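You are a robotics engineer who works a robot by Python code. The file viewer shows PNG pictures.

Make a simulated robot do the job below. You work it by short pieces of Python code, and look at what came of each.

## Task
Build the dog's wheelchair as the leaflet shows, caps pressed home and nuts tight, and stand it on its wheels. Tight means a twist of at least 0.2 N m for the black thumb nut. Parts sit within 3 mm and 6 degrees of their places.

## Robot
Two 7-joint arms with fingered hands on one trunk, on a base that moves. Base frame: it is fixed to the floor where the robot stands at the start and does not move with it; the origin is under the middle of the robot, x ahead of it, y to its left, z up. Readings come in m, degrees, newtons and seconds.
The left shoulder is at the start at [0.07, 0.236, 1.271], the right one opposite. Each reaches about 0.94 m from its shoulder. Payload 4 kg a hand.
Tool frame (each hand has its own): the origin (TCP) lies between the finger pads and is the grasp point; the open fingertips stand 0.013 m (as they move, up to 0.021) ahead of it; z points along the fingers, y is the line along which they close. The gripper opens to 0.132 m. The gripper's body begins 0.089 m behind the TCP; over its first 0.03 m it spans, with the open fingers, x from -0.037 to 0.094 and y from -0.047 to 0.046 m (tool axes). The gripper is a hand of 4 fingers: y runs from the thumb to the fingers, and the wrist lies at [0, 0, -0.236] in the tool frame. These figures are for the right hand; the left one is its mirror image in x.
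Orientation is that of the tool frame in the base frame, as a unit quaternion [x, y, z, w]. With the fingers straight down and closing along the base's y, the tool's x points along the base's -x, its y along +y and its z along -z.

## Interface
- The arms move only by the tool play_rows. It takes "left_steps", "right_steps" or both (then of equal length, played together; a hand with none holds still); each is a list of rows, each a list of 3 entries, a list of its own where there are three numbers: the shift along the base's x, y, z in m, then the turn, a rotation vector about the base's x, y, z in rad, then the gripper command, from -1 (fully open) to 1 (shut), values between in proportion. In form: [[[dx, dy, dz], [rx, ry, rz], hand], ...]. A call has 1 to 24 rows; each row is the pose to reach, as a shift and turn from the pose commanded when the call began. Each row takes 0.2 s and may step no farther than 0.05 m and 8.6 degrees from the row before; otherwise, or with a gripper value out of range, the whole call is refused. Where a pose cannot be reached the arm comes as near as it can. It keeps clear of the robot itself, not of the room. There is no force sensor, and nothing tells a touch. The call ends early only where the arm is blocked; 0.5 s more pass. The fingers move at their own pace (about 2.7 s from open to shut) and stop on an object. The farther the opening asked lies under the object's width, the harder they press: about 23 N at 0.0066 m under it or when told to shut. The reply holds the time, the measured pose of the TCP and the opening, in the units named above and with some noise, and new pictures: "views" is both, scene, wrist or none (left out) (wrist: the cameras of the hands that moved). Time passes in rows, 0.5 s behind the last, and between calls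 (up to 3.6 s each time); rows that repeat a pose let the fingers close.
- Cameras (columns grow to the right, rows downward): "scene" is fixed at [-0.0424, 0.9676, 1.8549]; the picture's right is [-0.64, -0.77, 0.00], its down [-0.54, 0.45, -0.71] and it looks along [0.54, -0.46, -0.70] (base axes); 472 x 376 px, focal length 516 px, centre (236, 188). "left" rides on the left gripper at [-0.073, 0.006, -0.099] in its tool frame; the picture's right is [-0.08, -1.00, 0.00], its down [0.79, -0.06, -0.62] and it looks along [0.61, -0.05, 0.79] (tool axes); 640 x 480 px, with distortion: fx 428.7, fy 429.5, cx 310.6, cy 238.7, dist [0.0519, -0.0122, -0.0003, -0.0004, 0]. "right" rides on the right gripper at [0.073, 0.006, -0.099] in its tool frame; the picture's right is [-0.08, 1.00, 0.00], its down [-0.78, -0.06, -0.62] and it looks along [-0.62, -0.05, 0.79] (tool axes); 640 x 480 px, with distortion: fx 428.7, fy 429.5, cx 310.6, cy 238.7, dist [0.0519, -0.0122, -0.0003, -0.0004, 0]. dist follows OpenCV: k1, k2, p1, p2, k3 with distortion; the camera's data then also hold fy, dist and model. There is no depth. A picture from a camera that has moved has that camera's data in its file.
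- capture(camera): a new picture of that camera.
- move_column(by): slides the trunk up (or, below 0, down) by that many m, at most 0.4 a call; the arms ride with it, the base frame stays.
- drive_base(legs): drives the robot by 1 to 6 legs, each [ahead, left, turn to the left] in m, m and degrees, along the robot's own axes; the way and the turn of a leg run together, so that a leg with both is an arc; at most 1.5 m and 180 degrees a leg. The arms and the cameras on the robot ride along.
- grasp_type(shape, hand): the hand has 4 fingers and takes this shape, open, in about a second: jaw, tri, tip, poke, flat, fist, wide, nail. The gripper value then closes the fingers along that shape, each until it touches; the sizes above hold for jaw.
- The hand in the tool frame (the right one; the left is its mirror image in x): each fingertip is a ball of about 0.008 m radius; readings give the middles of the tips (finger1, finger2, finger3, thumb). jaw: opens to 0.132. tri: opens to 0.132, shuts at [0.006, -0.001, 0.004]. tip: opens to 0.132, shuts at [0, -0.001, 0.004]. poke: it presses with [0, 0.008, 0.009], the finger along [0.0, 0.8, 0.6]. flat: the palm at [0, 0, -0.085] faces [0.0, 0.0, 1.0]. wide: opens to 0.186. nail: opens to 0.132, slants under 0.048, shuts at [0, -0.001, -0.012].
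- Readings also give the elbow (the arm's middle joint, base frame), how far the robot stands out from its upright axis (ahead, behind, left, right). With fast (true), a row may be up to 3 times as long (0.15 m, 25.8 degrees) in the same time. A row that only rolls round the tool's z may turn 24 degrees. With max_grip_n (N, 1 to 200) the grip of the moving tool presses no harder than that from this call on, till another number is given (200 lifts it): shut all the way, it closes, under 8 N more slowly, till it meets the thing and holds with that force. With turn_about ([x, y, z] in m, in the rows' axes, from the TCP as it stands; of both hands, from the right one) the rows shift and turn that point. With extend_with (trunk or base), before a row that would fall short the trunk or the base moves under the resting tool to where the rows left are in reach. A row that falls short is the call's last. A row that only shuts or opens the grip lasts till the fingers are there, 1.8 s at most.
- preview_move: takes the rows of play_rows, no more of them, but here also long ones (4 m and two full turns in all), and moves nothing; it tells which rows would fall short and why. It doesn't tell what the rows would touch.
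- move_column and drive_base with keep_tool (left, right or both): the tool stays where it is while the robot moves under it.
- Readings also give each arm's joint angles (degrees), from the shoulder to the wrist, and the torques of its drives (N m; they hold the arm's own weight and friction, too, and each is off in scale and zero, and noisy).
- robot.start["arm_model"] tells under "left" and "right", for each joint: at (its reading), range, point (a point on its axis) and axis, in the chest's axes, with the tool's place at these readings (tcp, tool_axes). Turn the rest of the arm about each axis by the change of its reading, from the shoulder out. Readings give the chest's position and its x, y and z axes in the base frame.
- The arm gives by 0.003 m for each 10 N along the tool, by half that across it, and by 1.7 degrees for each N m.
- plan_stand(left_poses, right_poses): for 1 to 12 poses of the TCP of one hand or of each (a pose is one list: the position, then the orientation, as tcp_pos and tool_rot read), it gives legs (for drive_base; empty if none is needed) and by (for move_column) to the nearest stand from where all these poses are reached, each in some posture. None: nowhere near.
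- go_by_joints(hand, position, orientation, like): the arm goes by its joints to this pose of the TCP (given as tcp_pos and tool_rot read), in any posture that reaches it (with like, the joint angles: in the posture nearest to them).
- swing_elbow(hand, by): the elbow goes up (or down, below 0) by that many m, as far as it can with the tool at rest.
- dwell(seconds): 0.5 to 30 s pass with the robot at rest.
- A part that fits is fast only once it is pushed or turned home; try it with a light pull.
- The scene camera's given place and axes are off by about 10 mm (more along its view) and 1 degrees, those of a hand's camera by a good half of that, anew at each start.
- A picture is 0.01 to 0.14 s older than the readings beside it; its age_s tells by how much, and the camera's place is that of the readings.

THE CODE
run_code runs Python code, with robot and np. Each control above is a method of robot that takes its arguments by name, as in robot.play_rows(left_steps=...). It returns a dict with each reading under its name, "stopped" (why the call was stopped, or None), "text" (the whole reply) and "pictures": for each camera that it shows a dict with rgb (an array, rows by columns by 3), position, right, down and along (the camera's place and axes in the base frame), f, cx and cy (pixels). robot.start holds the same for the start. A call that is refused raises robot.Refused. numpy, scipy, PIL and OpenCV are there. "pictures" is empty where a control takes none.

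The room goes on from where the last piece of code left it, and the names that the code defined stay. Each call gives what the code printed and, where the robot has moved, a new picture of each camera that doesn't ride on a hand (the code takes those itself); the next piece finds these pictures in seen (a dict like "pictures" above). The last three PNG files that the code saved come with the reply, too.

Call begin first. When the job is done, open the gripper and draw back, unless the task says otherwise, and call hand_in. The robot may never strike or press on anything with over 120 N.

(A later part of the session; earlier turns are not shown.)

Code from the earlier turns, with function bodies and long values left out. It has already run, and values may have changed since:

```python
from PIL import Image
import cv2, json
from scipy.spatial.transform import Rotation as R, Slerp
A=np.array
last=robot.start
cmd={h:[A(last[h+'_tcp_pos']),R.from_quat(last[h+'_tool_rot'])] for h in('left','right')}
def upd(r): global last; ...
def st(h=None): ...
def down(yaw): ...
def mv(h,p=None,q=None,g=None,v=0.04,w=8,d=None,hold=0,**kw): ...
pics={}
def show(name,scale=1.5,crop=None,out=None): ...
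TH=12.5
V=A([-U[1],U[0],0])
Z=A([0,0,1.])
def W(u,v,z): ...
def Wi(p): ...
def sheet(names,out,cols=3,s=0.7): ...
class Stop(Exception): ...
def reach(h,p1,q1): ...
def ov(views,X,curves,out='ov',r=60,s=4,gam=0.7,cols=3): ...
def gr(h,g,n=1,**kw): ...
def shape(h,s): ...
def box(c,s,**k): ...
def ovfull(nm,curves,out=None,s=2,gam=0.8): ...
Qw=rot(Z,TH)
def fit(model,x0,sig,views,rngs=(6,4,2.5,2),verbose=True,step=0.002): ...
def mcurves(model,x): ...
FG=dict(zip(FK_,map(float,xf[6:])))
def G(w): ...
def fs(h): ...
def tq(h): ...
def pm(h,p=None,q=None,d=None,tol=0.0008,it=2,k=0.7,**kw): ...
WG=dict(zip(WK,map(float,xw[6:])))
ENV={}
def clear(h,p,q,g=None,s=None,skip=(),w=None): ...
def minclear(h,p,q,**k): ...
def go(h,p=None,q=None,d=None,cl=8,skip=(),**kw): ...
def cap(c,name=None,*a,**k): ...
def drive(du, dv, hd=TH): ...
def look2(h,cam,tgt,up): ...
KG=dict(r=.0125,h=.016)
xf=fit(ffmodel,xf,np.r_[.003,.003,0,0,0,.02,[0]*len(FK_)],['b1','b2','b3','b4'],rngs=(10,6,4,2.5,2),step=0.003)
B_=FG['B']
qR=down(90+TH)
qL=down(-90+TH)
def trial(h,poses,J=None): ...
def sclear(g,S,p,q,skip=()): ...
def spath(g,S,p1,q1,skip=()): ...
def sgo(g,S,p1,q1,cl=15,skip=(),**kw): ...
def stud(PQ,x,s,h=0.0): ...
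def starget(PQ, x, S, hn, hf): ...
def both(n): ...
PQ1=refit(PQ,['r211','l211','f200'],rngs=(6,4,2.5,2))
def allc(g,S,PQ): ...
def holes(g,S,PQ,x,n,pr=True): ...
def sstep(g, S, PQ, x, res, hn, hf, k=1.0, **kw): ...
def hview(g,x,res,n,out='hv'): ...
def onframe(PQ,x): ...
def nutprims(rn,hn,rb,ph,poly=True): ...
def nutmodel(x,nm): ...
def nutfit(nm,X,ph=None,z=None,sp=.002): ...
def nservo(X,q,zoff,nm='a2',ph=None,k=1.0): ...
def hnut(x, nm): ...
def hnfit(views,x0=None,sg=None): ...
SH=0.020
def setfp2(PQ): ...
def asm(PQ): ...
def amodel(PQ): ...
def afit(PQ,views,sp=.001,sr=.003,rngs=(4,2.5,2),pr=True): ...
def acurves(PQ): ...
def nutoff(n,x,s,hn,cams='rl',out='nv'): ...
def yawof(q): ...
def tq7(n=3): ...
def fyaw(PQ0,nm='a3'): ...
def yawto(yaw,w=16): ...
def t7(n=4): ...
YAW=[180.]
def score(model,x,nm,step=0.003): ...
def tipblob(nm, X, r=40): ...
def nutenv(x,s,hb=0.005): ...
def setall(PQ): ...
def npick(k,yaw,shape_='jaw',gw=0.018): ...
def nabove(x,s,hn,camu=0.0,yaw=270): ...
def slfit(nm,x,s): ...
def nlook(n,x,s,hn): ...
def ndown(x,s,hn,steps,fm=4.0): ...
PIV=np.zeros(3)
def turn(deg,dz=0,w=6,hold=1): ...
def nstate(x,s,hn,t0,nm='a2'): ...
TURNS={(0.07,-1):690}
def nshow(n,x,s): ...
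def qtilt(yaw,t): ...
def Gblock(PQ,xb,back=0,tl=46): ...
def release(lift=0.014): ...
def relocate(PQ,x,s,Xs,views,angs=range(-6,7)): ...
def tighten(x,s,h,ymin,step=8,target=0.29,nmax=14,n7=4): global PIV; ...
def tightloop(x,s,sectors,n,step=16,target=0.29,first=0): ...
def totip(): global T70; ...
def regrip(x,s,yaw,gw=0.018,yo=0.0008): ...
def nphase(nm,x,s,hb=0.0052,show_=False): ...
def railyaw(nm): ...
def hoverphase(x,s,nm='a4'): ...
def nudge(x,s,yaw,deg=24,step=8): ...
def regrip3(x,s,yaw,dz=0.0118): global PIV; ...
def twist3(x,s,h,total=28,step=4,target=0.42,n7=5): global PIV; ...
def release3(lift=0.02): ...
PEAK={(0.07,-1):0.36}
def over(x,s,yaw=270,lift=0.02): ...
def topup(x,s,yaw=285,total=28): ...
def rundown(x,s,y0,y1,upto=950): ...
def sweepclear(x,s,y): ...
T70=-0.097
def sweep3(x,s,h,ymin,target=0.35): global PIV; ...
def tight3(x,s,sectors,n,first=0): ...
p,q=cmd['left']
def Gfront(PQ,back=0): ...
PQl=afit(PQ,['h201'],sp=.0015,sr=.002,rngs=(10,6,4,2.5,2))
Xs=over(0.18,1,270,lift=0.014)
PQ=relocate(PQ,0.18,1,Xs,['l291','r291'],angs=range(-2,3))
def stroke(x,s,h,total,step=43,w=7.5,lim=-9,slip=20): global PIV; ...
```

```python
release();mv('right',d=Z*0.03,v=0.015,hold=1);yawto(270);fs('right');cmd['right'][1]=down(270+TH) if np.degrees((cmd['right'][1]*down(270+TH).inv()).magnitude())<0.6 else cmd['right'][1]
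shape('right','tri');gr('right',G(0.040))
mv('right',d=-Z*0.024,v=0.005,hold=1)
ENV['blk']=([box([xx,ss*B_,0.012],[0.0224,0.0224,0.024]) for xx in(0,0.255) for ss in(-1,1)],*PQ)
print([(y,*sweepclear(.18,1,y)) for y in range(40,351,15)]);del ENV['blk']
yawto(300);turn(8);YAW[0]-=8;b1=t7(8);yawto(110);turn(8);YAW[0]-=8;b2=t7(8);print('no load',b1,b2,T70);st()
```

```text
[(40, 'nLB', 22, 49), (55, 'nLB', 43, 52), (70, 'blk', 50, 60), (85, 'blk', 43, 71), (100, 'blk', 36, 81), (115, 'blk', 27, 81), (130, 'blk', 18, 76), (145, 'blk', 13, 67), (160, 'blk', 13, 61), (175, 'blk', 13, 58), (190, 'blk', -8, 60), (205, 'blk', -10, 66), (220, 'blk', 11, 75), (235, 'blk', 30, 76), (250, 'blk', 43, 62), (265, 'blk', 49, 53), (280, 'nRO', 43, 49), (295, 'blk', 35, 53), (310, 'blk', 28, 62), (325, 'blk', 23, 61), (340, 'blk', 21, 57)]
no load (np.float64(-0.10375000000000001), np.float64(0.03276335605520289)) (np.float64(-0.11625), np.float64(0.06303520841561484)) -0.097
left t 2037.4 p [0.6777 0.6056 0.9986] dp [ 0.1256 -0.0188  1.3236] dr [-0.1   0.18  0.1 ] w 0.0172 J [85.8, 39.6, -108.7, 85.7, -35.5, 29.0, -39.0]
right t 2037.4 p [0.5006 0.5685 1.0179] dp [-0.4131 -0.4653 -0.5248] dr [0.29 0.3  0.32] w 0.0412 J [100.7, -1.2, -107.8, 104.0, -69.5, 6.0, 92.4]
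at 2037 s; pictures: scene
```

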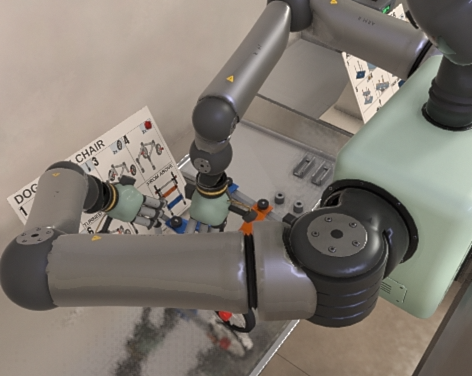

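```python
T70=-0.102
why=tight3(0.18,1,[(165,52),(330,232)],4)
```

```text
[[23.4, 22.3, 4.7], [0.3, 22.5, 4.7], [-22.3, 101.3, -10.9], [-0.3, -23.8, 3.5]]
last error [-0.1 -0.6  0.4] w 0.0176 nut [10.   0.8  0.5] tips [[22.9, 10.3, 4.1], [-1.0, 16.4, 5.2], [-23.0, 78.2, 3.1], [0.5, -17.3, 2.9]]
  yaw 155 twist 0.08 tip [10.3  1. ] w 0.0163
  yaw 140 twist 0.04 tip [9.2 1.2] w 0.0163
  yaw 125 twist 0.03 tip [9.2 1.4] w 0.0159
  yaw 110 twist 0.03 tip [9.1 1.5] w 0.0155
  yaw 95 twist 0.00 tip [9.1 1.9] w 0.0154
  yaw 80 twist 0.03 tip [9.1 1.8] w 0.0154
  yaw 65 twist 0.05 tip [9.2 1.9] w 0.0154
sweep 1100
[[23.4, 22.0, 4.9], [0.5, 21.6, 5.2], [-22.7, 100.2, -11.1], [0.1, -23.3, 4.1]]
last error [-0.1  0.2  0.3] w 0.0146 nut [7.9 0.2 1.3] tips [[23.4, 11.4, 4.3], [-0.6, 16.2, 5.6], [-22.5, 82.3, 1.7], [0.5, -16.5, 3.2]]
  yaw 320 twist 0.10 tip [8.1 0.5] w 0.0141
  yaw 305 twist 0.08 tip [8.5 0.5] w 0.0139
  yaw 290 twist 0.13 tip [9.3 0.6] w 0.0139
  yaw 275 twist 0.12 tip [9.5 0.6] w 0.014
  yaw 260 twist 0.13 tip [9.4 0.8] w 0.014
  yaw 245 twist 0.14 tip [9.3 1.1] w 0.0141
sweep 1185
[[23.0, 21.7, 5.9], [0.6, 21.7, 5.8], [-22.8, 101.6, -12.5], [1.0, -24.2, 3.3]]
last error [-0.3 -0.3 -0.3] w 0.0147 nut [8.3 0.4 1.6] tips [[22.7, 10.6, 3.9], [0.5, 16.1, 4.9], [-23.0, 87.6, -0.3], [-0.5, -17.5, 3.4]]
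  yaw 155 twist 0.13 tip [9.6 0. ] w 0.0148
  yaw 140 twist 0.17 tip [8.4 0.2] w 0.0139
  yaw 126 twist 0.18 tip [8.3 0.3] w 0.0138
  yaw 118 twist 0.18 tip [8.3 0.7] w 0.0139
  yaw 111 twist 0.23 tip [8.3 0.6] w 0.0139
  yaw 104 twist 0.16 tip [8.4 0.9] w 0.0138
  yaw 89 twist 0.23 tip [8.2 1.2] w 0.0139
  yaw 82 twist 0.25 tip [8.3 1.3] w 0.014
  yaw 76 twist 0.25 tip [8.1 1.4] w 0.014
  yaw 68 twist 0.27 tip [8.  1.5] w 0.0142
  yaw 62 twist 0.29 tip [7.8 1.7] w 0.0147
  yaw 55 twist 0.28 tip [7.9 1.6] w 0.0149
sweep 1296
[[23.3, 22.3, 5.4], [0.2, 21.4, 4.8], [-23.2, 101.3, -10.8], [-0.6, -23.6, 3.1]]
last error [ 0.2 -0.7 -0.1] w 0.0157 nut [7.2 0.9 1.7] tips [[22.2, 12.0, 3.6], [-0.1, 17.6, 5.2], [-22.8, 83.5, 0.5], [-0.4, -17.7, 3.4]]
  yaw 321 twist 0.35 tip [7.4 1.3] w 0.0152
  yaw 314 twist 0.34 tip [7.6 1.2] w 0.0152
  yaw 307 twist 0.31 tip [7.6 1.4] w 0.0153
  yaw 300 twist 0.49 tip [8.8 0.8] w 0.0153
torque 1327
at 2173 s; pictures: scene, nv0.png
```

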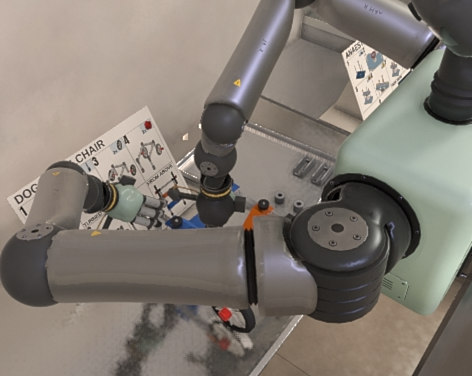

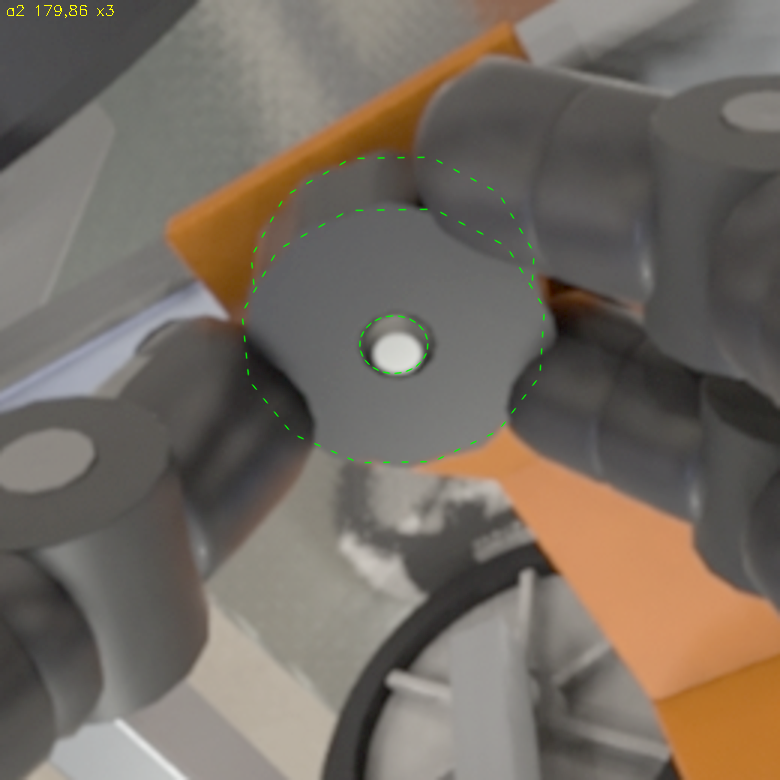

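```python
PEAK[(0.18,1)]=0.49
yawto(285);Xs=over(0.07,-1,285);PQ=relocate(PQ,0.07,-1,Xs,['l291','r291'],angs=range(-3,4));setall(PQ)
topup(0.07,-1,total=32)
```

```text
67.97201403265002 [-0.9569 -0.0603  0.    ]
turn -1 frame at [[0.7106, 0.2724], [0.7213, 0.4421], [0.6008, 0.2794], [0.6116, 0.449]] z [0.977, 0.9784, 0.9765, 0.9779]
   flats at 22.8 (amp 0.23, resid 0.08), sling yaw -3.3 -> 26.1
[[22.9, 21.7, 3.6], [0.1, 22.3, 5.3], [-22.8, 102.2, -11.5], [0.2, -23.3, 3.1]]
last error [-0.7  0.  -2.4] w 0.0166 nut [ 7.6 -0.4  3. ] tips [[23.2, 10.9, 3.8], [0.9, 15.2, 4.9], [-22.6, 77.6, 2.5], [0.2, -18.1, 2.5]]
yaw 281.1 twist 0.03 tip [ 8.4 -0.3] w 0.0158
yaw 277.2 twist 0.17 tip [ 8.3 -0.3] w 0.0151
yaw 273.4 twist 0.29 tip [ 8.1 -0.5] w 0.0146
yaw 269.5 twist 0.31 tip [ 8.1 -0.6] w 0.0146
yaw 265.7 twist 0.31 tip [ 8.4 -0.6] w 0.0146
yaw 261.9 twist 0.44 tip [ 7.7 -0.5] w 0.0146
   flats at 16.4 (amp 0.19, resid 0.10), sling yaw -3.7 -> 20.1
moved 6.0, peak 0.44
at 2207 s; pictures: scene, nv0.png
```

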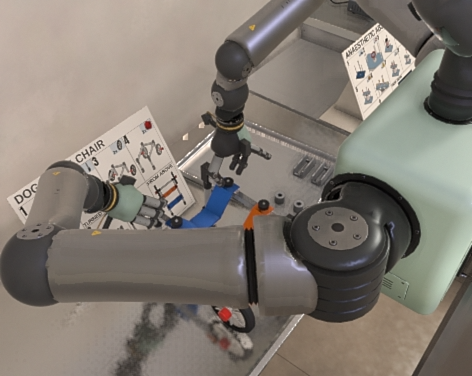

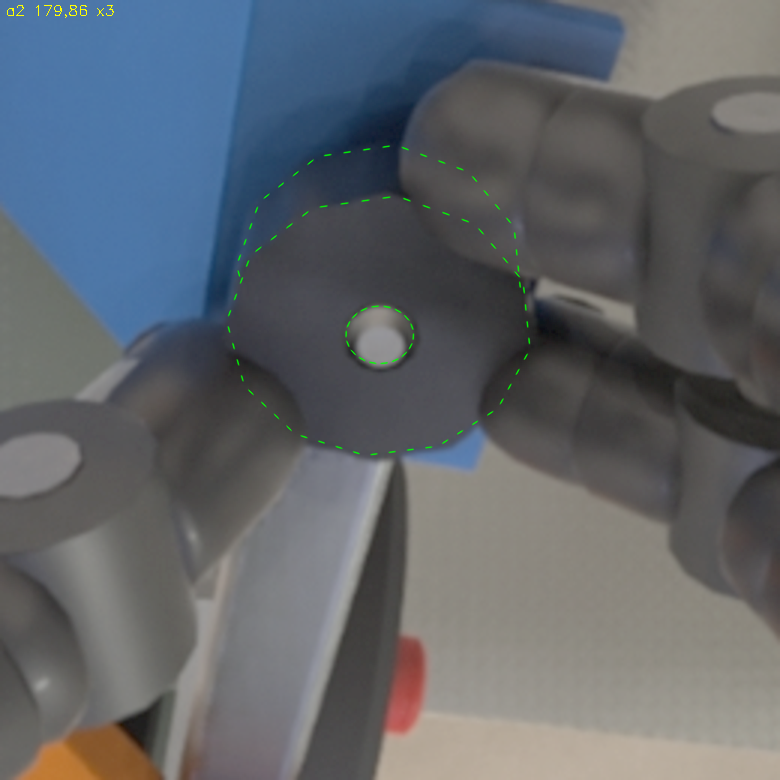

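```python
go('right',d=Z*0.05,cl=3);shape('right','jaw');yawto(180)
gr('left',G(0.034));p,q=cmd['left'];mv('left',p-q.apply(Z)*0.03,v=0.008);go('left',p-q.apply(Z)*0.11,cl=8);gr('left',-1)
def capc(PQ,s): return PQ[0]+PQ[1].apply([FG['L'],s*(FG['B']+FG['coll']+0.022),FG['axz']])
print(Wi(capc(PQ,1)),Wi(capc(PQ,-1)),FG,KG,WG)
for h,s,k in(('left',1,'l'),('right',-1,'r')):
    c=capc(PQ,s)
    for j,(cam,up) in enumerate(((c+W(0.05,s*0.09,0.19),-s*V),(c+W(0.16,s*0.10,0.12),Z))):
        p,q=look2(h,cam,c,up);print(h,Wi(p),minclear(h,p,q),reach(h,p,q)[1][:100])
```

```text
[0.5394 0.4881 0.8656] [0.5245 0.2516 0.8637] {'L': 0.255, 'B': 0.085, 'blk': 0.022470673289498703, 'blkh': 0.046690261285178225, 'rail': 0.015044098290104948, 'railz': 0.03227798750152443, 'sr': 0.011446846869998573, 'sh': 0.07161799817269457, 'sri': 0.006182605604947402, 'post': 0.014735992363326674, 'posth': 0.14826720460768877, 'axz': 0.137, 'axr': 0.004, 'axl': 0.0465, 'colr': 0.007960043840463494, 'coll': 0.011497800796950631, 's1': 0.07, 's2': 0.18, 'str': 0.0025, 'stl': 0.01657068529475011} {'r': 0.0125, 'h': 0.018} {'R': 0.06415804099128315, 'Rs': 0.059452524053096714, 'Ri': 0.049534631604512595, 't': 0.021922334816995574, 'tt': 0.012670524769558808, 'hr': 0.01204646083217189, 'hl': 0.02168659871334991, 'br': 0.003843767009153112}
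left [0.5607 0.5297 0.9458] ('frame', np.float64(25.5)) every row is in reach
left [0.6128 0.5337 0.9167] ('frame', np.float64(18.3)) every row is in reach
right [0.5458 0.2099 0.9439] ('nRO', np.float64(22.6)) every row is in reach
right [0.5978 0.2059 0.9148] ('frame', np.float64(4.5)) every row is in reach
at 2216 s; pictures: scene
```

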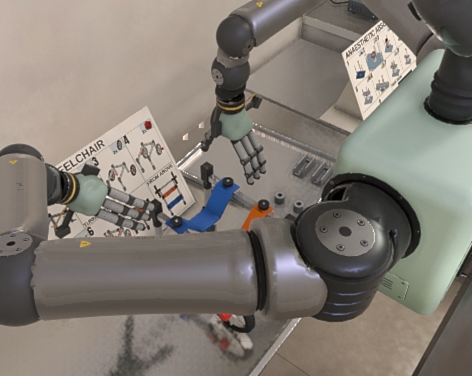

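```python
gr('right',-1)
views={}
for h,s,k in(('left',1,'l'),('right',-1,'r')):
    c=capc(PQ,s);views[s]=[]
    for j,cam in enumerate((c+W(0.16,s*0.16,0.17),c+W(0.10,s*0.075,0.27),c+W(0.22,s*0.09,0.15))):
        al=c-cam;p,q=look2(h,cam,c,Z if j!=1 else Z-s*V)
        try:
            print(h,j,Wi(p),minclear(h,p,q));go(h,A([p[0],p[1],max(p[2],cmd[h][0][2])]),q,cl=20);go(h,p,q,cl=20,hold=1);nm='c%s%d'%(k,j);cap(h,nm,sv=False);views[s].append(nm)
        except Stop as e: print(e)
print(views)
for s in(1,-1): ov(views[s],capc(PQ,s),[],'cap%d'%s,r=55,s=4,gam=0.8)
```

```text
left 0 [0.6312 0.5796 0.9589] ('blue', np.float64(58.8))
left 1 [0.5987 0.535  1.0226] ('frame', np.float64(52.0))
left 2 [0.6646 0.5391 0.947 ] ('blue', np.float64(6.9))
too near blue: 2.4 mm
right 0 [0.6163 0.16   0.957 ] ('blue', np.float64(38.3))
right 1 [0.5838 0.2046 1.0207] ('frame', np.float64(35.4))
right 2 [0.6497 0.2005 0.9451] ('frame', np.float64(-12.5))
too near frame: 18.0 mm
{1: ['cl0', 'cl1'], -1: ['cr0', 'cr1']}
at 2232 s; pictures: scene, cap1.png, cap-1.png
```

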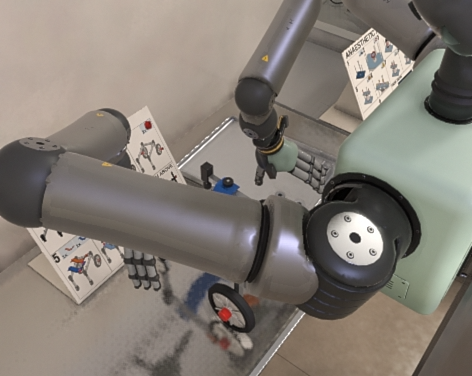

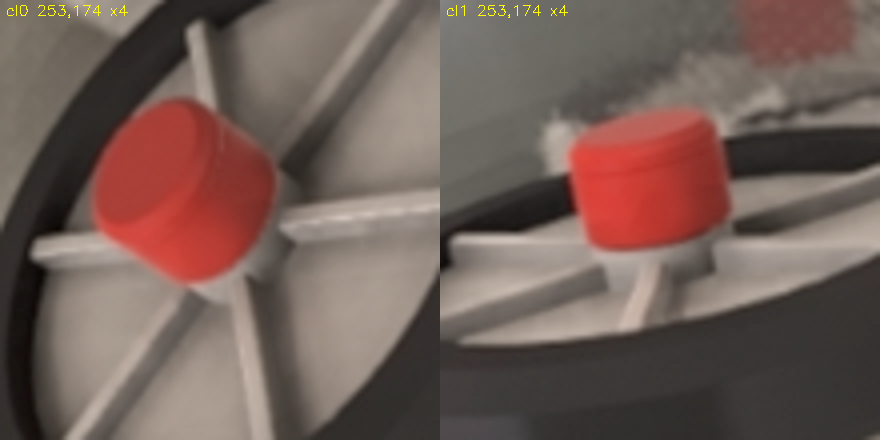

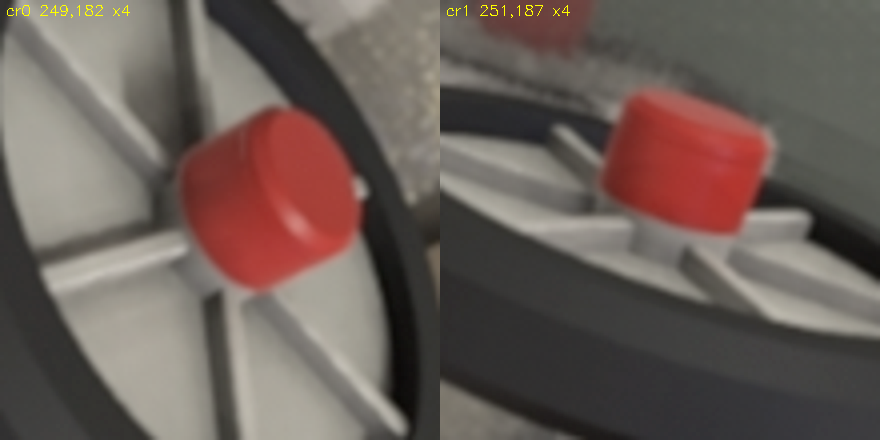

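```python
base_=asm(PQ)
def classify(p):
    c=p['c'] if 'c' in p else (p['a']+p['b'])/2
    if abs(c[0]-FG['L'])<1e-6 and abs(c[2]-FG['axz'])<1e-6 and abs(c[1])>FG['B']+FG['coll']+0.022+0.002 and p['t']=='cyl' and p['r']>0.01: return 'cap'
    if abs(c[0]-FG['L'])<1e-6 and abs(c[2]-FG['axz'])<1e-6 and abs(c[1])>=FG['B']+FG['coll']-1e-6 and p['r']>0.01: return 'wheel'
    if abs(c[0])<1e-6 and c[2]>0.075: return 'caster'
    return 'frame'
kinds=[classify(p) for p in base_];print({k:kinds.count(k) for k in set(kinds)})
def pm2(x,nm):
    pr=[]
    for p,k in zip(base_,kinds):
        c=p['c'] if 'c' in p else p['a'];s=np.sign(c[1]);d={'cap':A([0,s*x[6],0]),'wheel':A([0,s*x[7],0]),'caster':A([0,0,x[8]]),'frame':np.zeros(3)}[k]
        q=dict(p)
        for key in('c','a','b'):
            if key in q:q[key]=q[key]+d
        pr.append(q)
    _,P,Q=amodel(PQ)(x,nm);return pr,P,Q
for s in(1,-1):
    y=fit(pm2,np.zeros(9),[.002]*3+[.01]*3+[.002]*3,views[s],rngs=(8,5,3,2,2));print(s,'frame',(y[:3]*1000).round(1),np.degrees(y[3:6]).round(2),'cap, wheel, caster out by',(y[6:]*1000).round(2),'sd',(fit.sd[6:]*1000).round(2))
    ovfull(views[s][1],mcurves(pm2,y),s=1.5)
```

```text
{'frame': 29, 'caster': 10, 'wheel': 14, 'cap': 2}
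[('cl0', 726, 0.55), ('cl1', 548, 0.52)]
1 frame [-1.3 -1.4  0.3] [-0.48 -0.22  0.07] cap, wheel, caster out by [1.75 1.21 0.  ] sd [0.2  0.14 2.  ]
[('cr0', 594, 0.52), ('cr1', 511, 0.52)]
-1 frame [ 0.6 -0.7  0.9] [-0.57 -0.12 -0.08] cap, wheel, caster out by [1.3  1.44 0.  ] sd [0.21 0.13 2.  ]
at 2232 s; pictures: o_cl1.png, o_cr1.png
```

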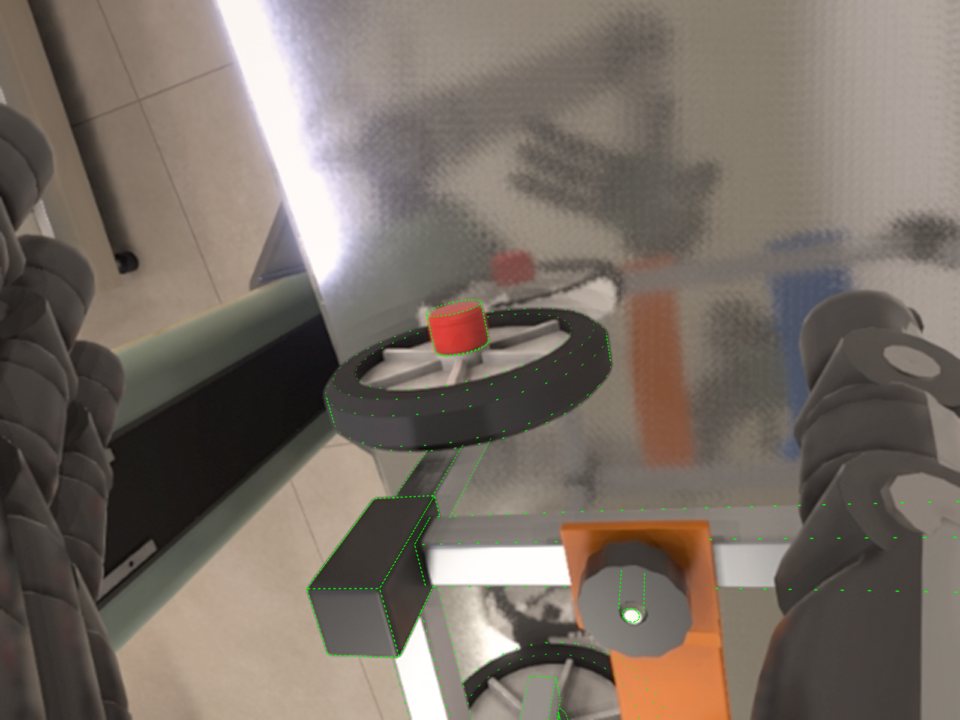

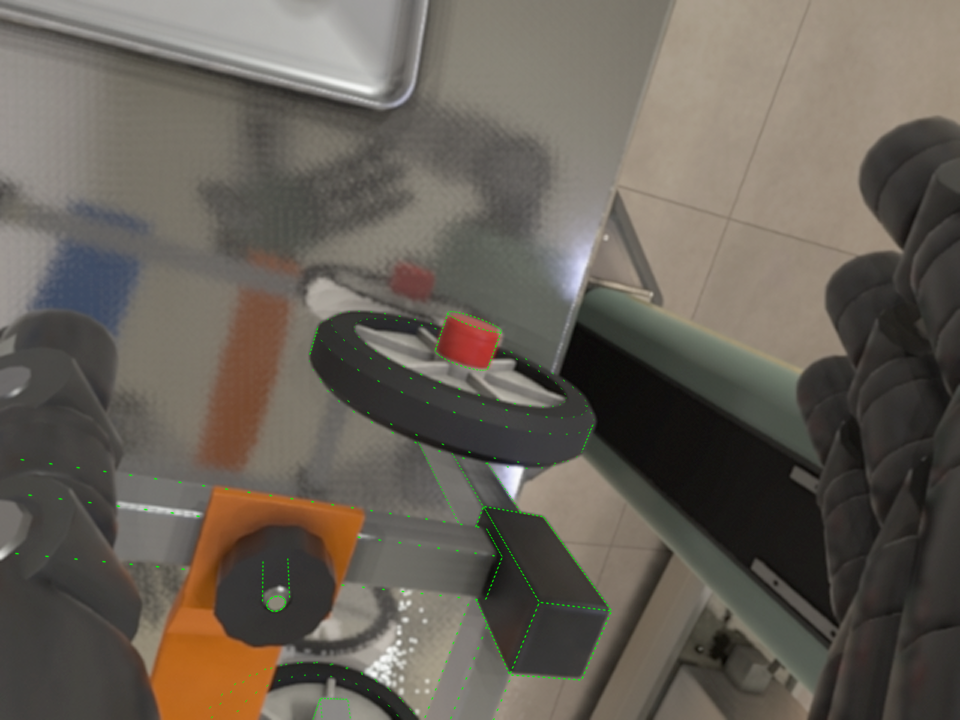

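```python
ks=list(pics.keys());i0=ks.index('r200');print(ks[max(0,i0-75):i0])
PQnow=PQ
def capfit(P0,vs,lab=''):
    global PQ
    PQ=P0
    try:
        y=fit(pm2,np.zeros(9),[.002]*3+[.01]*3+[.002]*3,vs,rngs=(8,5,3,2,2),verbose=False);print(lab,vs,'frame',(y[:3]*1000).round(1),np.degrees(y[3:6]).round(2),'cap, wheel, caster out by',(y[6:]*1000).round(2),'sd',(fit.sd[6:]*1000).round(2))
    finally: PQ=PQnow
    return y
capfit(PQ1,['f201'],'before nuts, left');capfit(PQ1,['l225'],'before nuts, left');capfit(PQ1,['r230','r231'],'before nuts, right')
print(xf)
```

```text
['s0', 'l0', 'r0', 'l1', 'l2', 'r2', 'lf1', 'lf2', 'lf3', 'lf4', 'cl0', 'cl1', 'cl2', 'cl3', 'cl4', 'cl5', 'cl6', 'cl7', 'cr0', 'cr1', 'cr2', 'cr3', 'a', 'b', 'c', 'cr4', 'cr7', 'f1', 't1', 't2', 't3', 'f2', 'f3', 'h_jaw', 'h_tri', 'h_tip', 'h_nail', 'pf_tip', 'pf_nail', 'pf_jaw', 'a1', 'a2', 'a3', 'a4', 'a5', 'b1', 'b2', 'p0', 'p1', 'w1', 'c1', 'b3', 'u1', 'k1', 'k2', 'p2', 'p3', 'b4', 's1', 's200']
before nuts, left ['f201'] frame [ 0.  -1.  -0.2] [ 0.03  0.12 -0.06] cap, wheel, caster out by [ 1.26  0.76 -0.32] sd [0.25 0.15 0.39]
before nuts, left ['l225'] frame [-0.6 -0.8  0.3] [ 0.07  0.05 -0.12] cap, wheel, caster out by [ 1.26  0.75 -0.35] sd [0.25 0.16 0.39]
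before nuts, right ['r230', 'r231'] frame [ 3.9 -1.1  0.6] [-0.15  0.57  0.23] cap, wheel, caster out by [-2.21  0.12  0.  ] sd [0.32 0.17 2.  ]
[0.5054 0.3642 0.8017 0.0003 0.     0.0127 0.255  0.085  0.0225 0.0467 0.015  0.0323 0.0114 0.0716 0.0062 0.0147 0.1483 0.137  0.004  0.0465 0.008  0.0115
 0.07   0.18   0.0025 0.0166]
at 2232 s; pictures: none, as the robot has not moved
```

```python
old=['a1','a5','b1','b2','b3','b4','k1','k2','p0','p1','p2','p3']
print([(k,pics[k]['cam']) for k in old]);sheet(old,'sh',cols=4,s=0.6)
```

```text
[('a1', 'left'), ('a5', 'left'), ('b1', 'left'), ('b2', 'right'), ('b3', 'left'), ('b4', 'right'), ('k1', 'right'), ('k2', 'left'), ('p0', 'left'), ('p1', 'right'), ('p2', 'left'), ('p3', 'right')]
at 2232 s; pictures: sh.png
```

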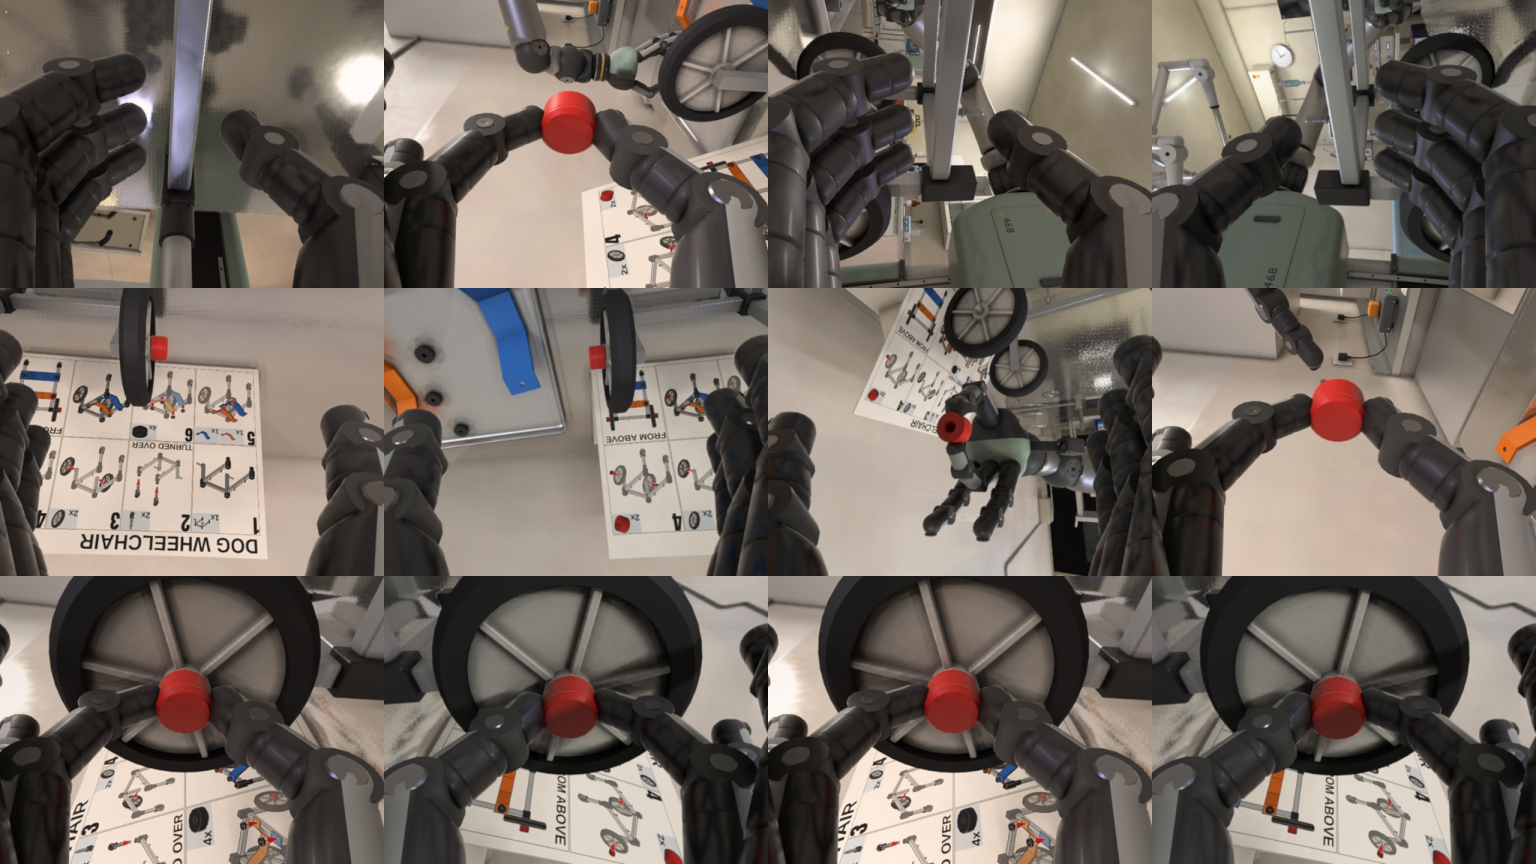

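```python
Pold=(W(*xf[:3]),Qw*R.from_rotvec(xf[3:6]))
def capfit2(P0,vs,sp,sr,lab=''):
    global PQ
    PQ=P0
    try:
        y=fit(pm2,np.zeros(9),[sp]*3+[sr]*3+[.002]*3,vs,rngs=(8,5,3,2,2),verbose=False);print(lab,vs,'frame',(y[:3]*1000).round(1),np.degrees(y[3:6]).round(2),'cap, wheel, caster out by',(y[6:]*1000).round(2),'sd',(fit.sd[6:]*1000).round(2))
        s=1 if pics[vs[0]]['cam']=='left' else -1
        ov(vs[:1],capc(P0,s),mcurves(pm2,y),'o'+vs[0],r=90,s=4,gam=0.8)
    finally: PQ=PQnow
    return y
capfit2(Pold,['b3'],.001,.002);capfit2(Pold,['b4'],.001,.002)
capfit2(PQnow,['cl0','cl1'],.002,.001);Image.fromarray(np.hstack([A(Image.open('ob3.png')),A(Image.open('ob4.png'))])).save('sh.png')
capfit2(PQnow,['cr0','cr1'],.002,.001)
```

```text
['b3'] frame [-0.1 -0.7  0. ] [-0.06 -0.02  0.05] cap, wheel, caster out by [0.57 0.47 0.  ] sd [0.31 0.27 2.  ]
 ['b4'] frame [-1.4  0.1  0.6] [0.02 0.06 0.2 ] cap, wheel, caster out by [0.55 0.6  0.  ] sd [0.35 0.3  2.  ]
 ['cl0', 'cl1'] frame [-1.1 -1.2 -0.3] [-0.09 -0.05  0.02] cap, wheel, caster out by [1.05 0.77 0.  ] sd [0.21 0.16 2.  ]
 ['cr0', 'cr1'] frame [ 0.4 -0.5  0.7] [-0.07  0.   -0.  ] cap, wheel, caster out by [1.96 1.97 0.  ] sd [0.19 0.15 2.  ]
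at 2232 s; pictures: ocl0.png, sh.png, ocr0.png
```

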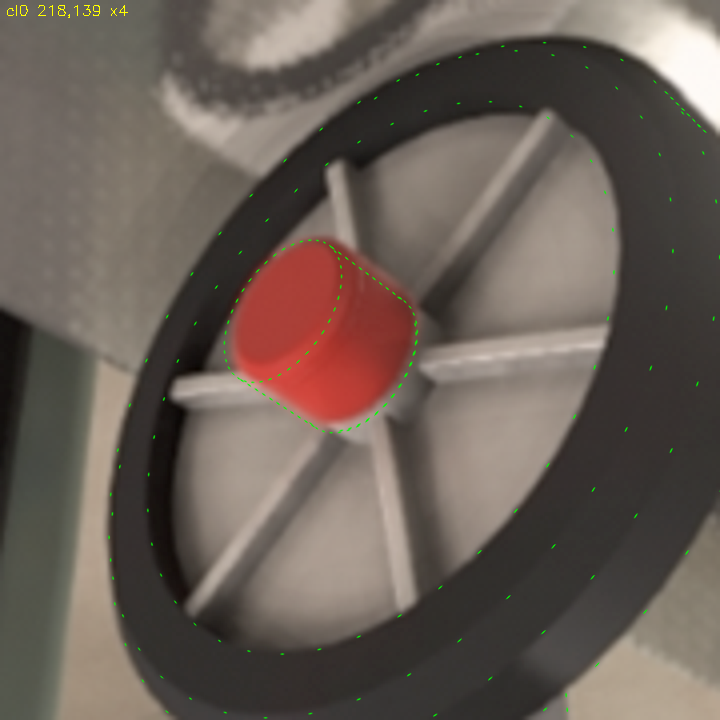

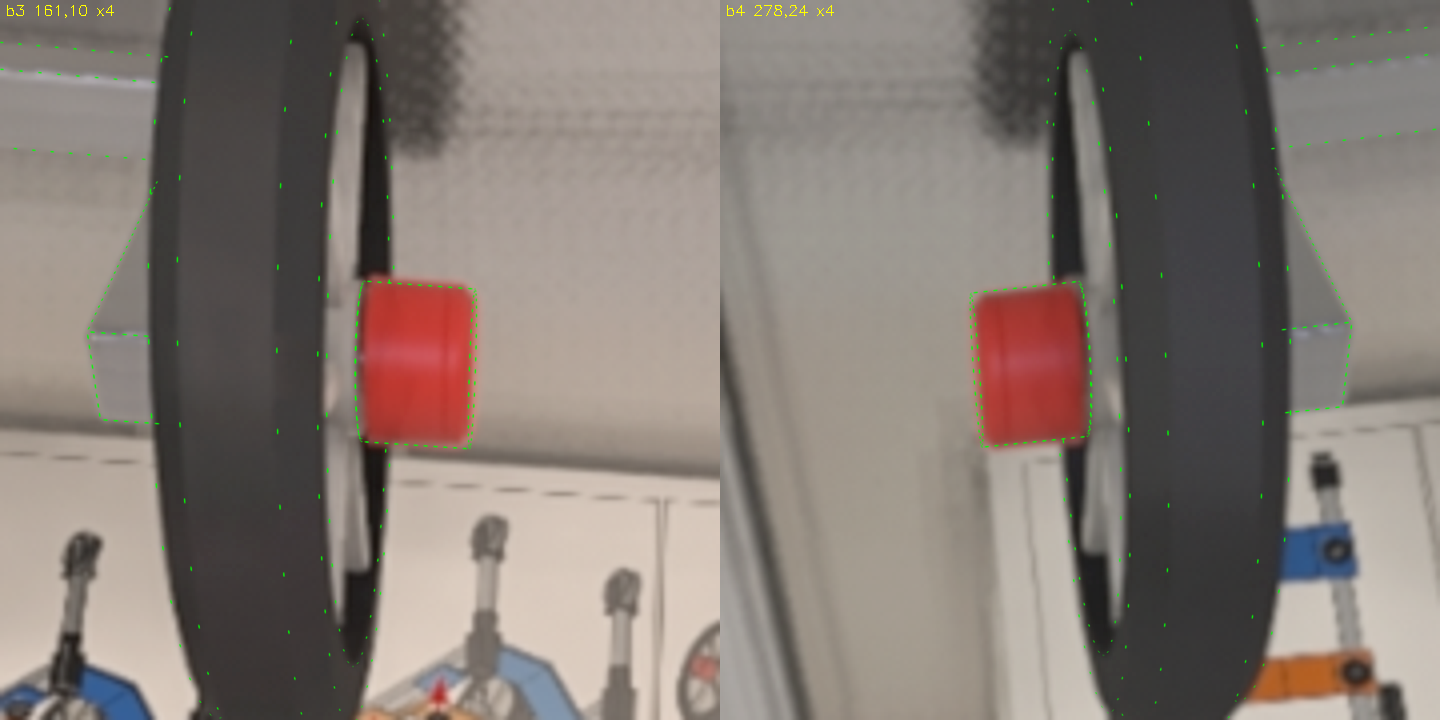

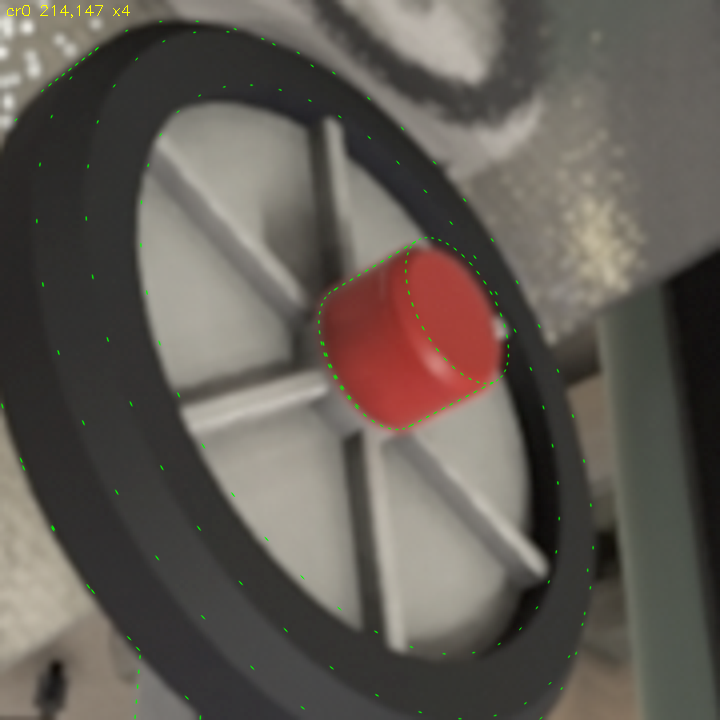

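```python
st()
for h,s in(('left',1),('right',-1)):
    p,q=cmd[h];go(h,A([p[0],p[1],1.12]),cl=15)
go('left',W(0.62,0.60,1.14),down(180+TH),cl=30);go('left',q=qL,cl=30)
go('right',W(0.62,0.14,1.14),down(180+TH),cl=30);go('right',q=qR,cl=30)
drive(-0.06,0.37)
for h,s,k in(('left',1,'l'),('right',-1,'r')):
    c=PQ[0]+PQ[1].apply([FG['L'],s*(FG['B']+FG['coll']+0.011),FG['axz']])
    p,q=look2(h,c+PQ[1].apply([0.235,0,-0.07]),c,Z);print(Wi(p),minclear(h,p,q),reach(h,p,q)[1][:150]);trial(h,[(p+Z*0.1,q),(p,q)])
st()
```

```text
left t 2231.5 p [0.5321 0.6731 1.0244] dp [-0.0776  2.9471  1.8005] dr [-0.07 -0.08 -0.07] w 0.132 J [107.0, 32.7, -125.6, 102.7, -61.4, 27.9, -94.8]
right t 2231.5 p [0.5249 0.3248 1.0214] dp [-0.7558 -1.3358  0.705 ] dr [-0.33  0.04  0.35] w 0.1316 J [109.0, 11.9, -126.0, 119.3, -74.3, 14.9, -14.3]
stopped None base [-0.0564  0.3671] 12.6
[0.421  0.4844 0.8966] ('frame', np.float64(73.0)) every row is in reach
left [0.421  0.4844 0.9966] e 0.000 [ 100.   23. -128.  128.  -62.  -48.   93.] frame 88.2
left [0.421  0.4844 0.8966] e 0.000 [  88.   21. -136.  116.  -42.  -55.   77.] frame 73.0
[0.4074 0.2695 0.8949] ('frame', np.float64(73.1)) every row is in reach
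right [0.4074 0.2695 0.9949] e 0.000 [ 103.    9. -131.  127.  -69.  -43.  117.] frame 88.2
right [0.4074 0.2695 0.8949] e 0.000 [  90.    7. -139.  115.  -57.  -52.  107.] frame 73.1
left t 2246.4 p [0.2072 0.6582 1.1416] dp [0.6121 0.2829 0.0467] dr [ 0.02  0.   -0.04] w 0.132 J [126.3, 48.7, -118.8, 132.2, -74.0, 16.7, 79.7]
right t 2246.4 p [0.305  0.2088 1.1418] dp [-0.5208  0.0657  0.4555] dr [ 0.01 -0.07  0.02] w 0.1315 J [131.1, 48.5, -125.2, 132.2, -70.4, 17.9, 78.5]
at 2246 s; pictures: scene
```

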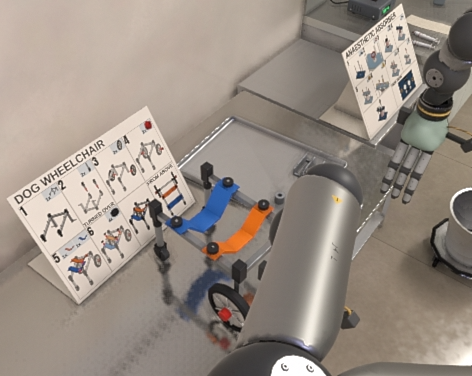

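```python
for h,s,k in(('left',1,'l'),('right',-1,'r')):
    c=PQ[0]+PQ[1].apply([FG['L'],s*(FG['B']+FG['coll']+0.011),FG['axz']]);p0,q0=cmd[h]
    for j,dv in enumerate((-0.012,0.012)):
        p,q=look2(h,c+PQ[1].apply([0.225,s*dv,-0.065]),c+PQ[1].apply([0,s*dv,0.0]),Z)
        if j==0: go(h,p+Z*0.1,q,cl=30)
        go(h,p,q,cl=30,hold=1);cap(h,'e%s%d'%(k,j),sv=False)
    go(h,p+Z*0.1,q,cl=30);go(h,p0,q0,cl=30)
for k,s in(('l',1),('r',-1)):
    vs=['e%s0'%k,'e%s1'%k]
    for v in(vs[:1],vs[1:],vs):
        y=fit(pm2,np.zeros(9),[.002]*3+[.006]*3+[.002]*3,v,rngs=(8,5,3,2,2),verbose=False);print(v,'frame',(y[:3]*1000).round(1),np.degrees(y[3:6]).round(2),'cap, wheel, caster out by',(y[6:]*1000).round(2),'sd',(fit.sd[6:]*1000).round(2))
    ov(vs,capc(PQ,s)-s*V*0.011,mcurves(pm2,y),'e'+k,r=80,s=4,gam=0.7)
```

```text
['el0'] frame [-2.  -0.8 -0.7] [-0.25 -0.07  0.02] cap, wheel, caster out by [-0.78  0.32 -0.56] sd [0.26 0.12 0.29]
['el1'] frame [-0.2 -1.2 -0.3] [-0.46  0.05 -0.25] cap, wheel, caster out by [ 0.09  0.62 -0.04] sd [0.19 0.15 0.21]
['el0', 'el1'] frame [-0.1 -1.1 -0.4] [-0.49  0.05 -0.22] cap, wheel, caster out by [ 0.09  0.59 -0.22] sd [0.15 0.1  0.2 ]
['er0'] frame [-0.4 -0.5 -0.6] [-0.19  0.18  0.17] cap, wheel, caster out by [-0.41  0.96 -0.72] sd [0.3  0.12 0.26]
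['er1'] frame [ 0.6 -0.1 -0.1] [-0.35  0.13 -0.12] cap, wheel, caster out by [ 2.27  1.95 -0.61] sd [0.17 0.14 0.28]
['er0', 'er1'] frame [ 0.5 -0.3 -0.3] [-0.35  0.15  0.12] cap, wheel, caster out by [-0.14  1.09 -0.5 ] sd [0.18 0.1  0.19]
at 2261 s; pictures: scene, el.png, er.png
```

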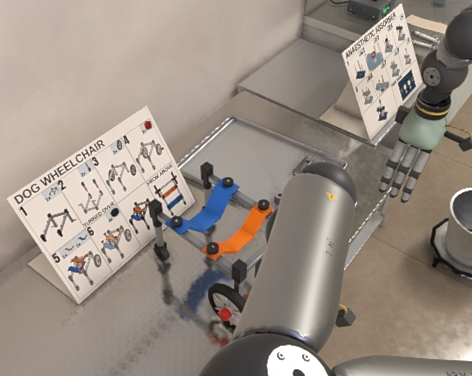

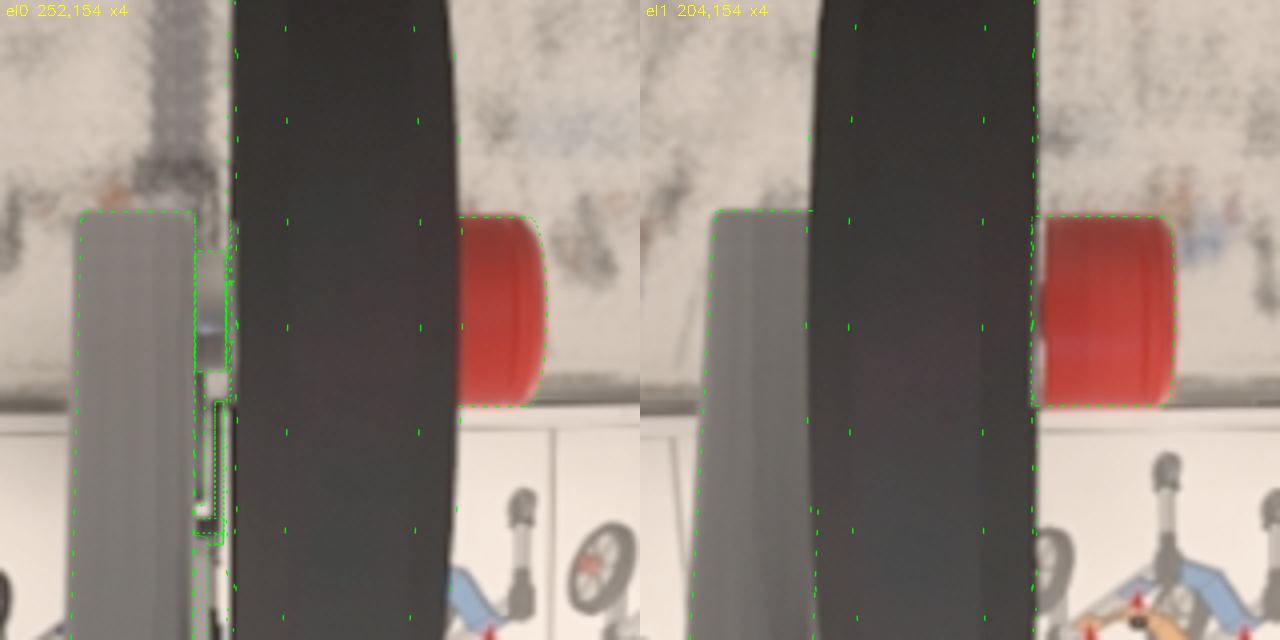

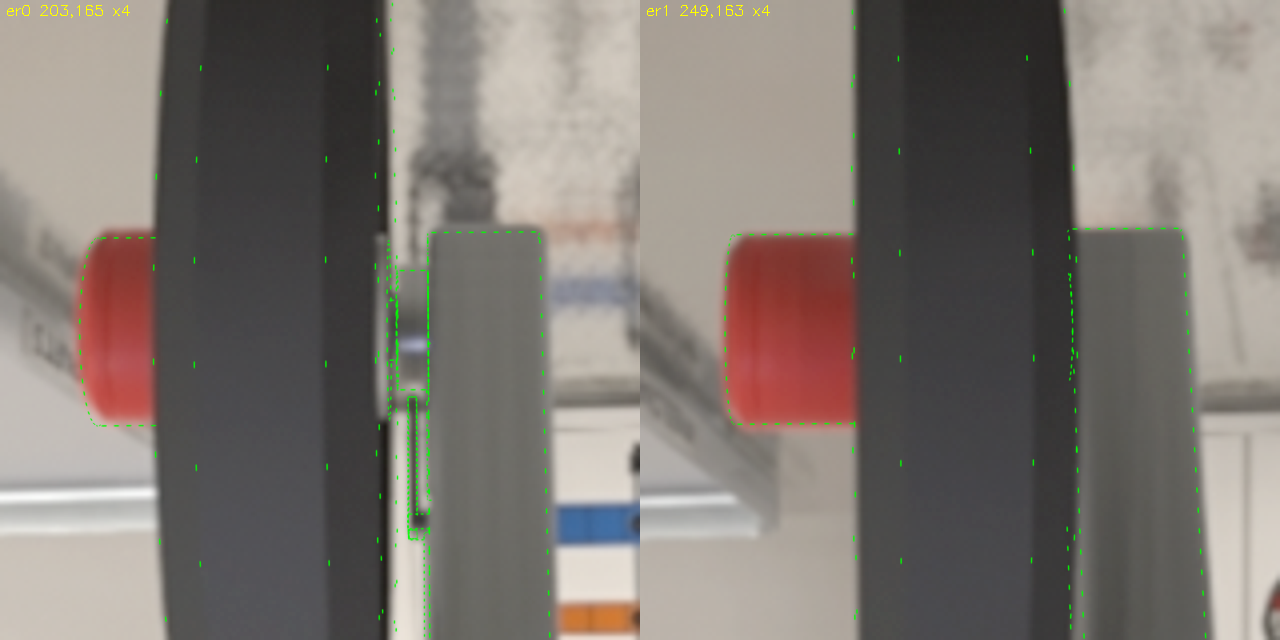

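```python
c=PQ[0]+PQ[1].apply([0.13,0,0.07])
p,q=look2('right',c+W(-0.33,-0.20,0.27),c,Z);print(Wi(p),minclear('right',p,q),reach('right',p,q))
p0,q0=cmd['right'];go('right',p,q,cl=40,hold=1);cap('right','fin0',sv=False)
upd(robot.dwell(seconds=6));cap('right','fin1',sv=False)
for nm in('fin0','fin1'): afit(PQ,[nm],sp=.002,sr=.005,rngs=(6,4,2.5,2))
Image.fromarray(pics['fin1']['rgb'][::-1,::-1]).resize((1280,960),Image.BICUBIC).save('fin.png')
go('right',p0,q0,cl=40)
drive(-0.22,0.30)
cap('scene','sfin',sv=False)
Image.fromarray(np.hstack([cv2.resize(pics[k]['rgb'],None,fx=1.7,fy=1.7,interpolation=cv2.INTER_CUBIC) for k in('s0','sfin')])).save('cmp.png');st()
```

```text
[0.4112 0.2126 1.1289] ('frame', np.float64(172.5)) (True, 'every row is in reach')
frame off [0.3 0.3 0.9] [-0.17 -0.1  -0.04]
frame off [ 0.  -0.3 -0.3] [-0.38 -0.06 -0.1 ]
stopped stopped in leg 1: the robot was blocked (the scanner: something stands in the base's way); the commanded pose is now the measured one base [-0.1654  0.3348] 12.7
time: 2275.3
left_tcp_pos: [0.1163, 0.5938, 1.1399]
left_tool_rot: [0.994, 0.107, 0.0, 0.002]
left_gripper_width: 0.132
left_shape: jaw
left_fingertips: [[-0.0233, 0.0743, 0.0046], [0.0004, 0.0747, 0.0052], [0.0229, 0.0745, 0.0061], [-0.0005, -0.0757, 0.0037]]
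left_joint angles: [126.5, 48.1, -119.9, 131.6, -73.0, 16.4, 79.5]
left_joint torques: [14.18, -4.67, 7.02, -1.55, 0.06, 0.22, -0.06]
left_
Traceback (most recent call last):
  File "code214", line 8, in <module>
    drive(-0.22,0.30)
    ~~~~~^^^^^^^^^^^^
  File "code59", line 14, in drive
    if r['stopped']: print(r['text'][:400]);raise Stop('drive')
                                            ^^^^^^^^^^^^^^^^^^^
Stop: drive
at 2275 s; pictures: scene, fin.png
```

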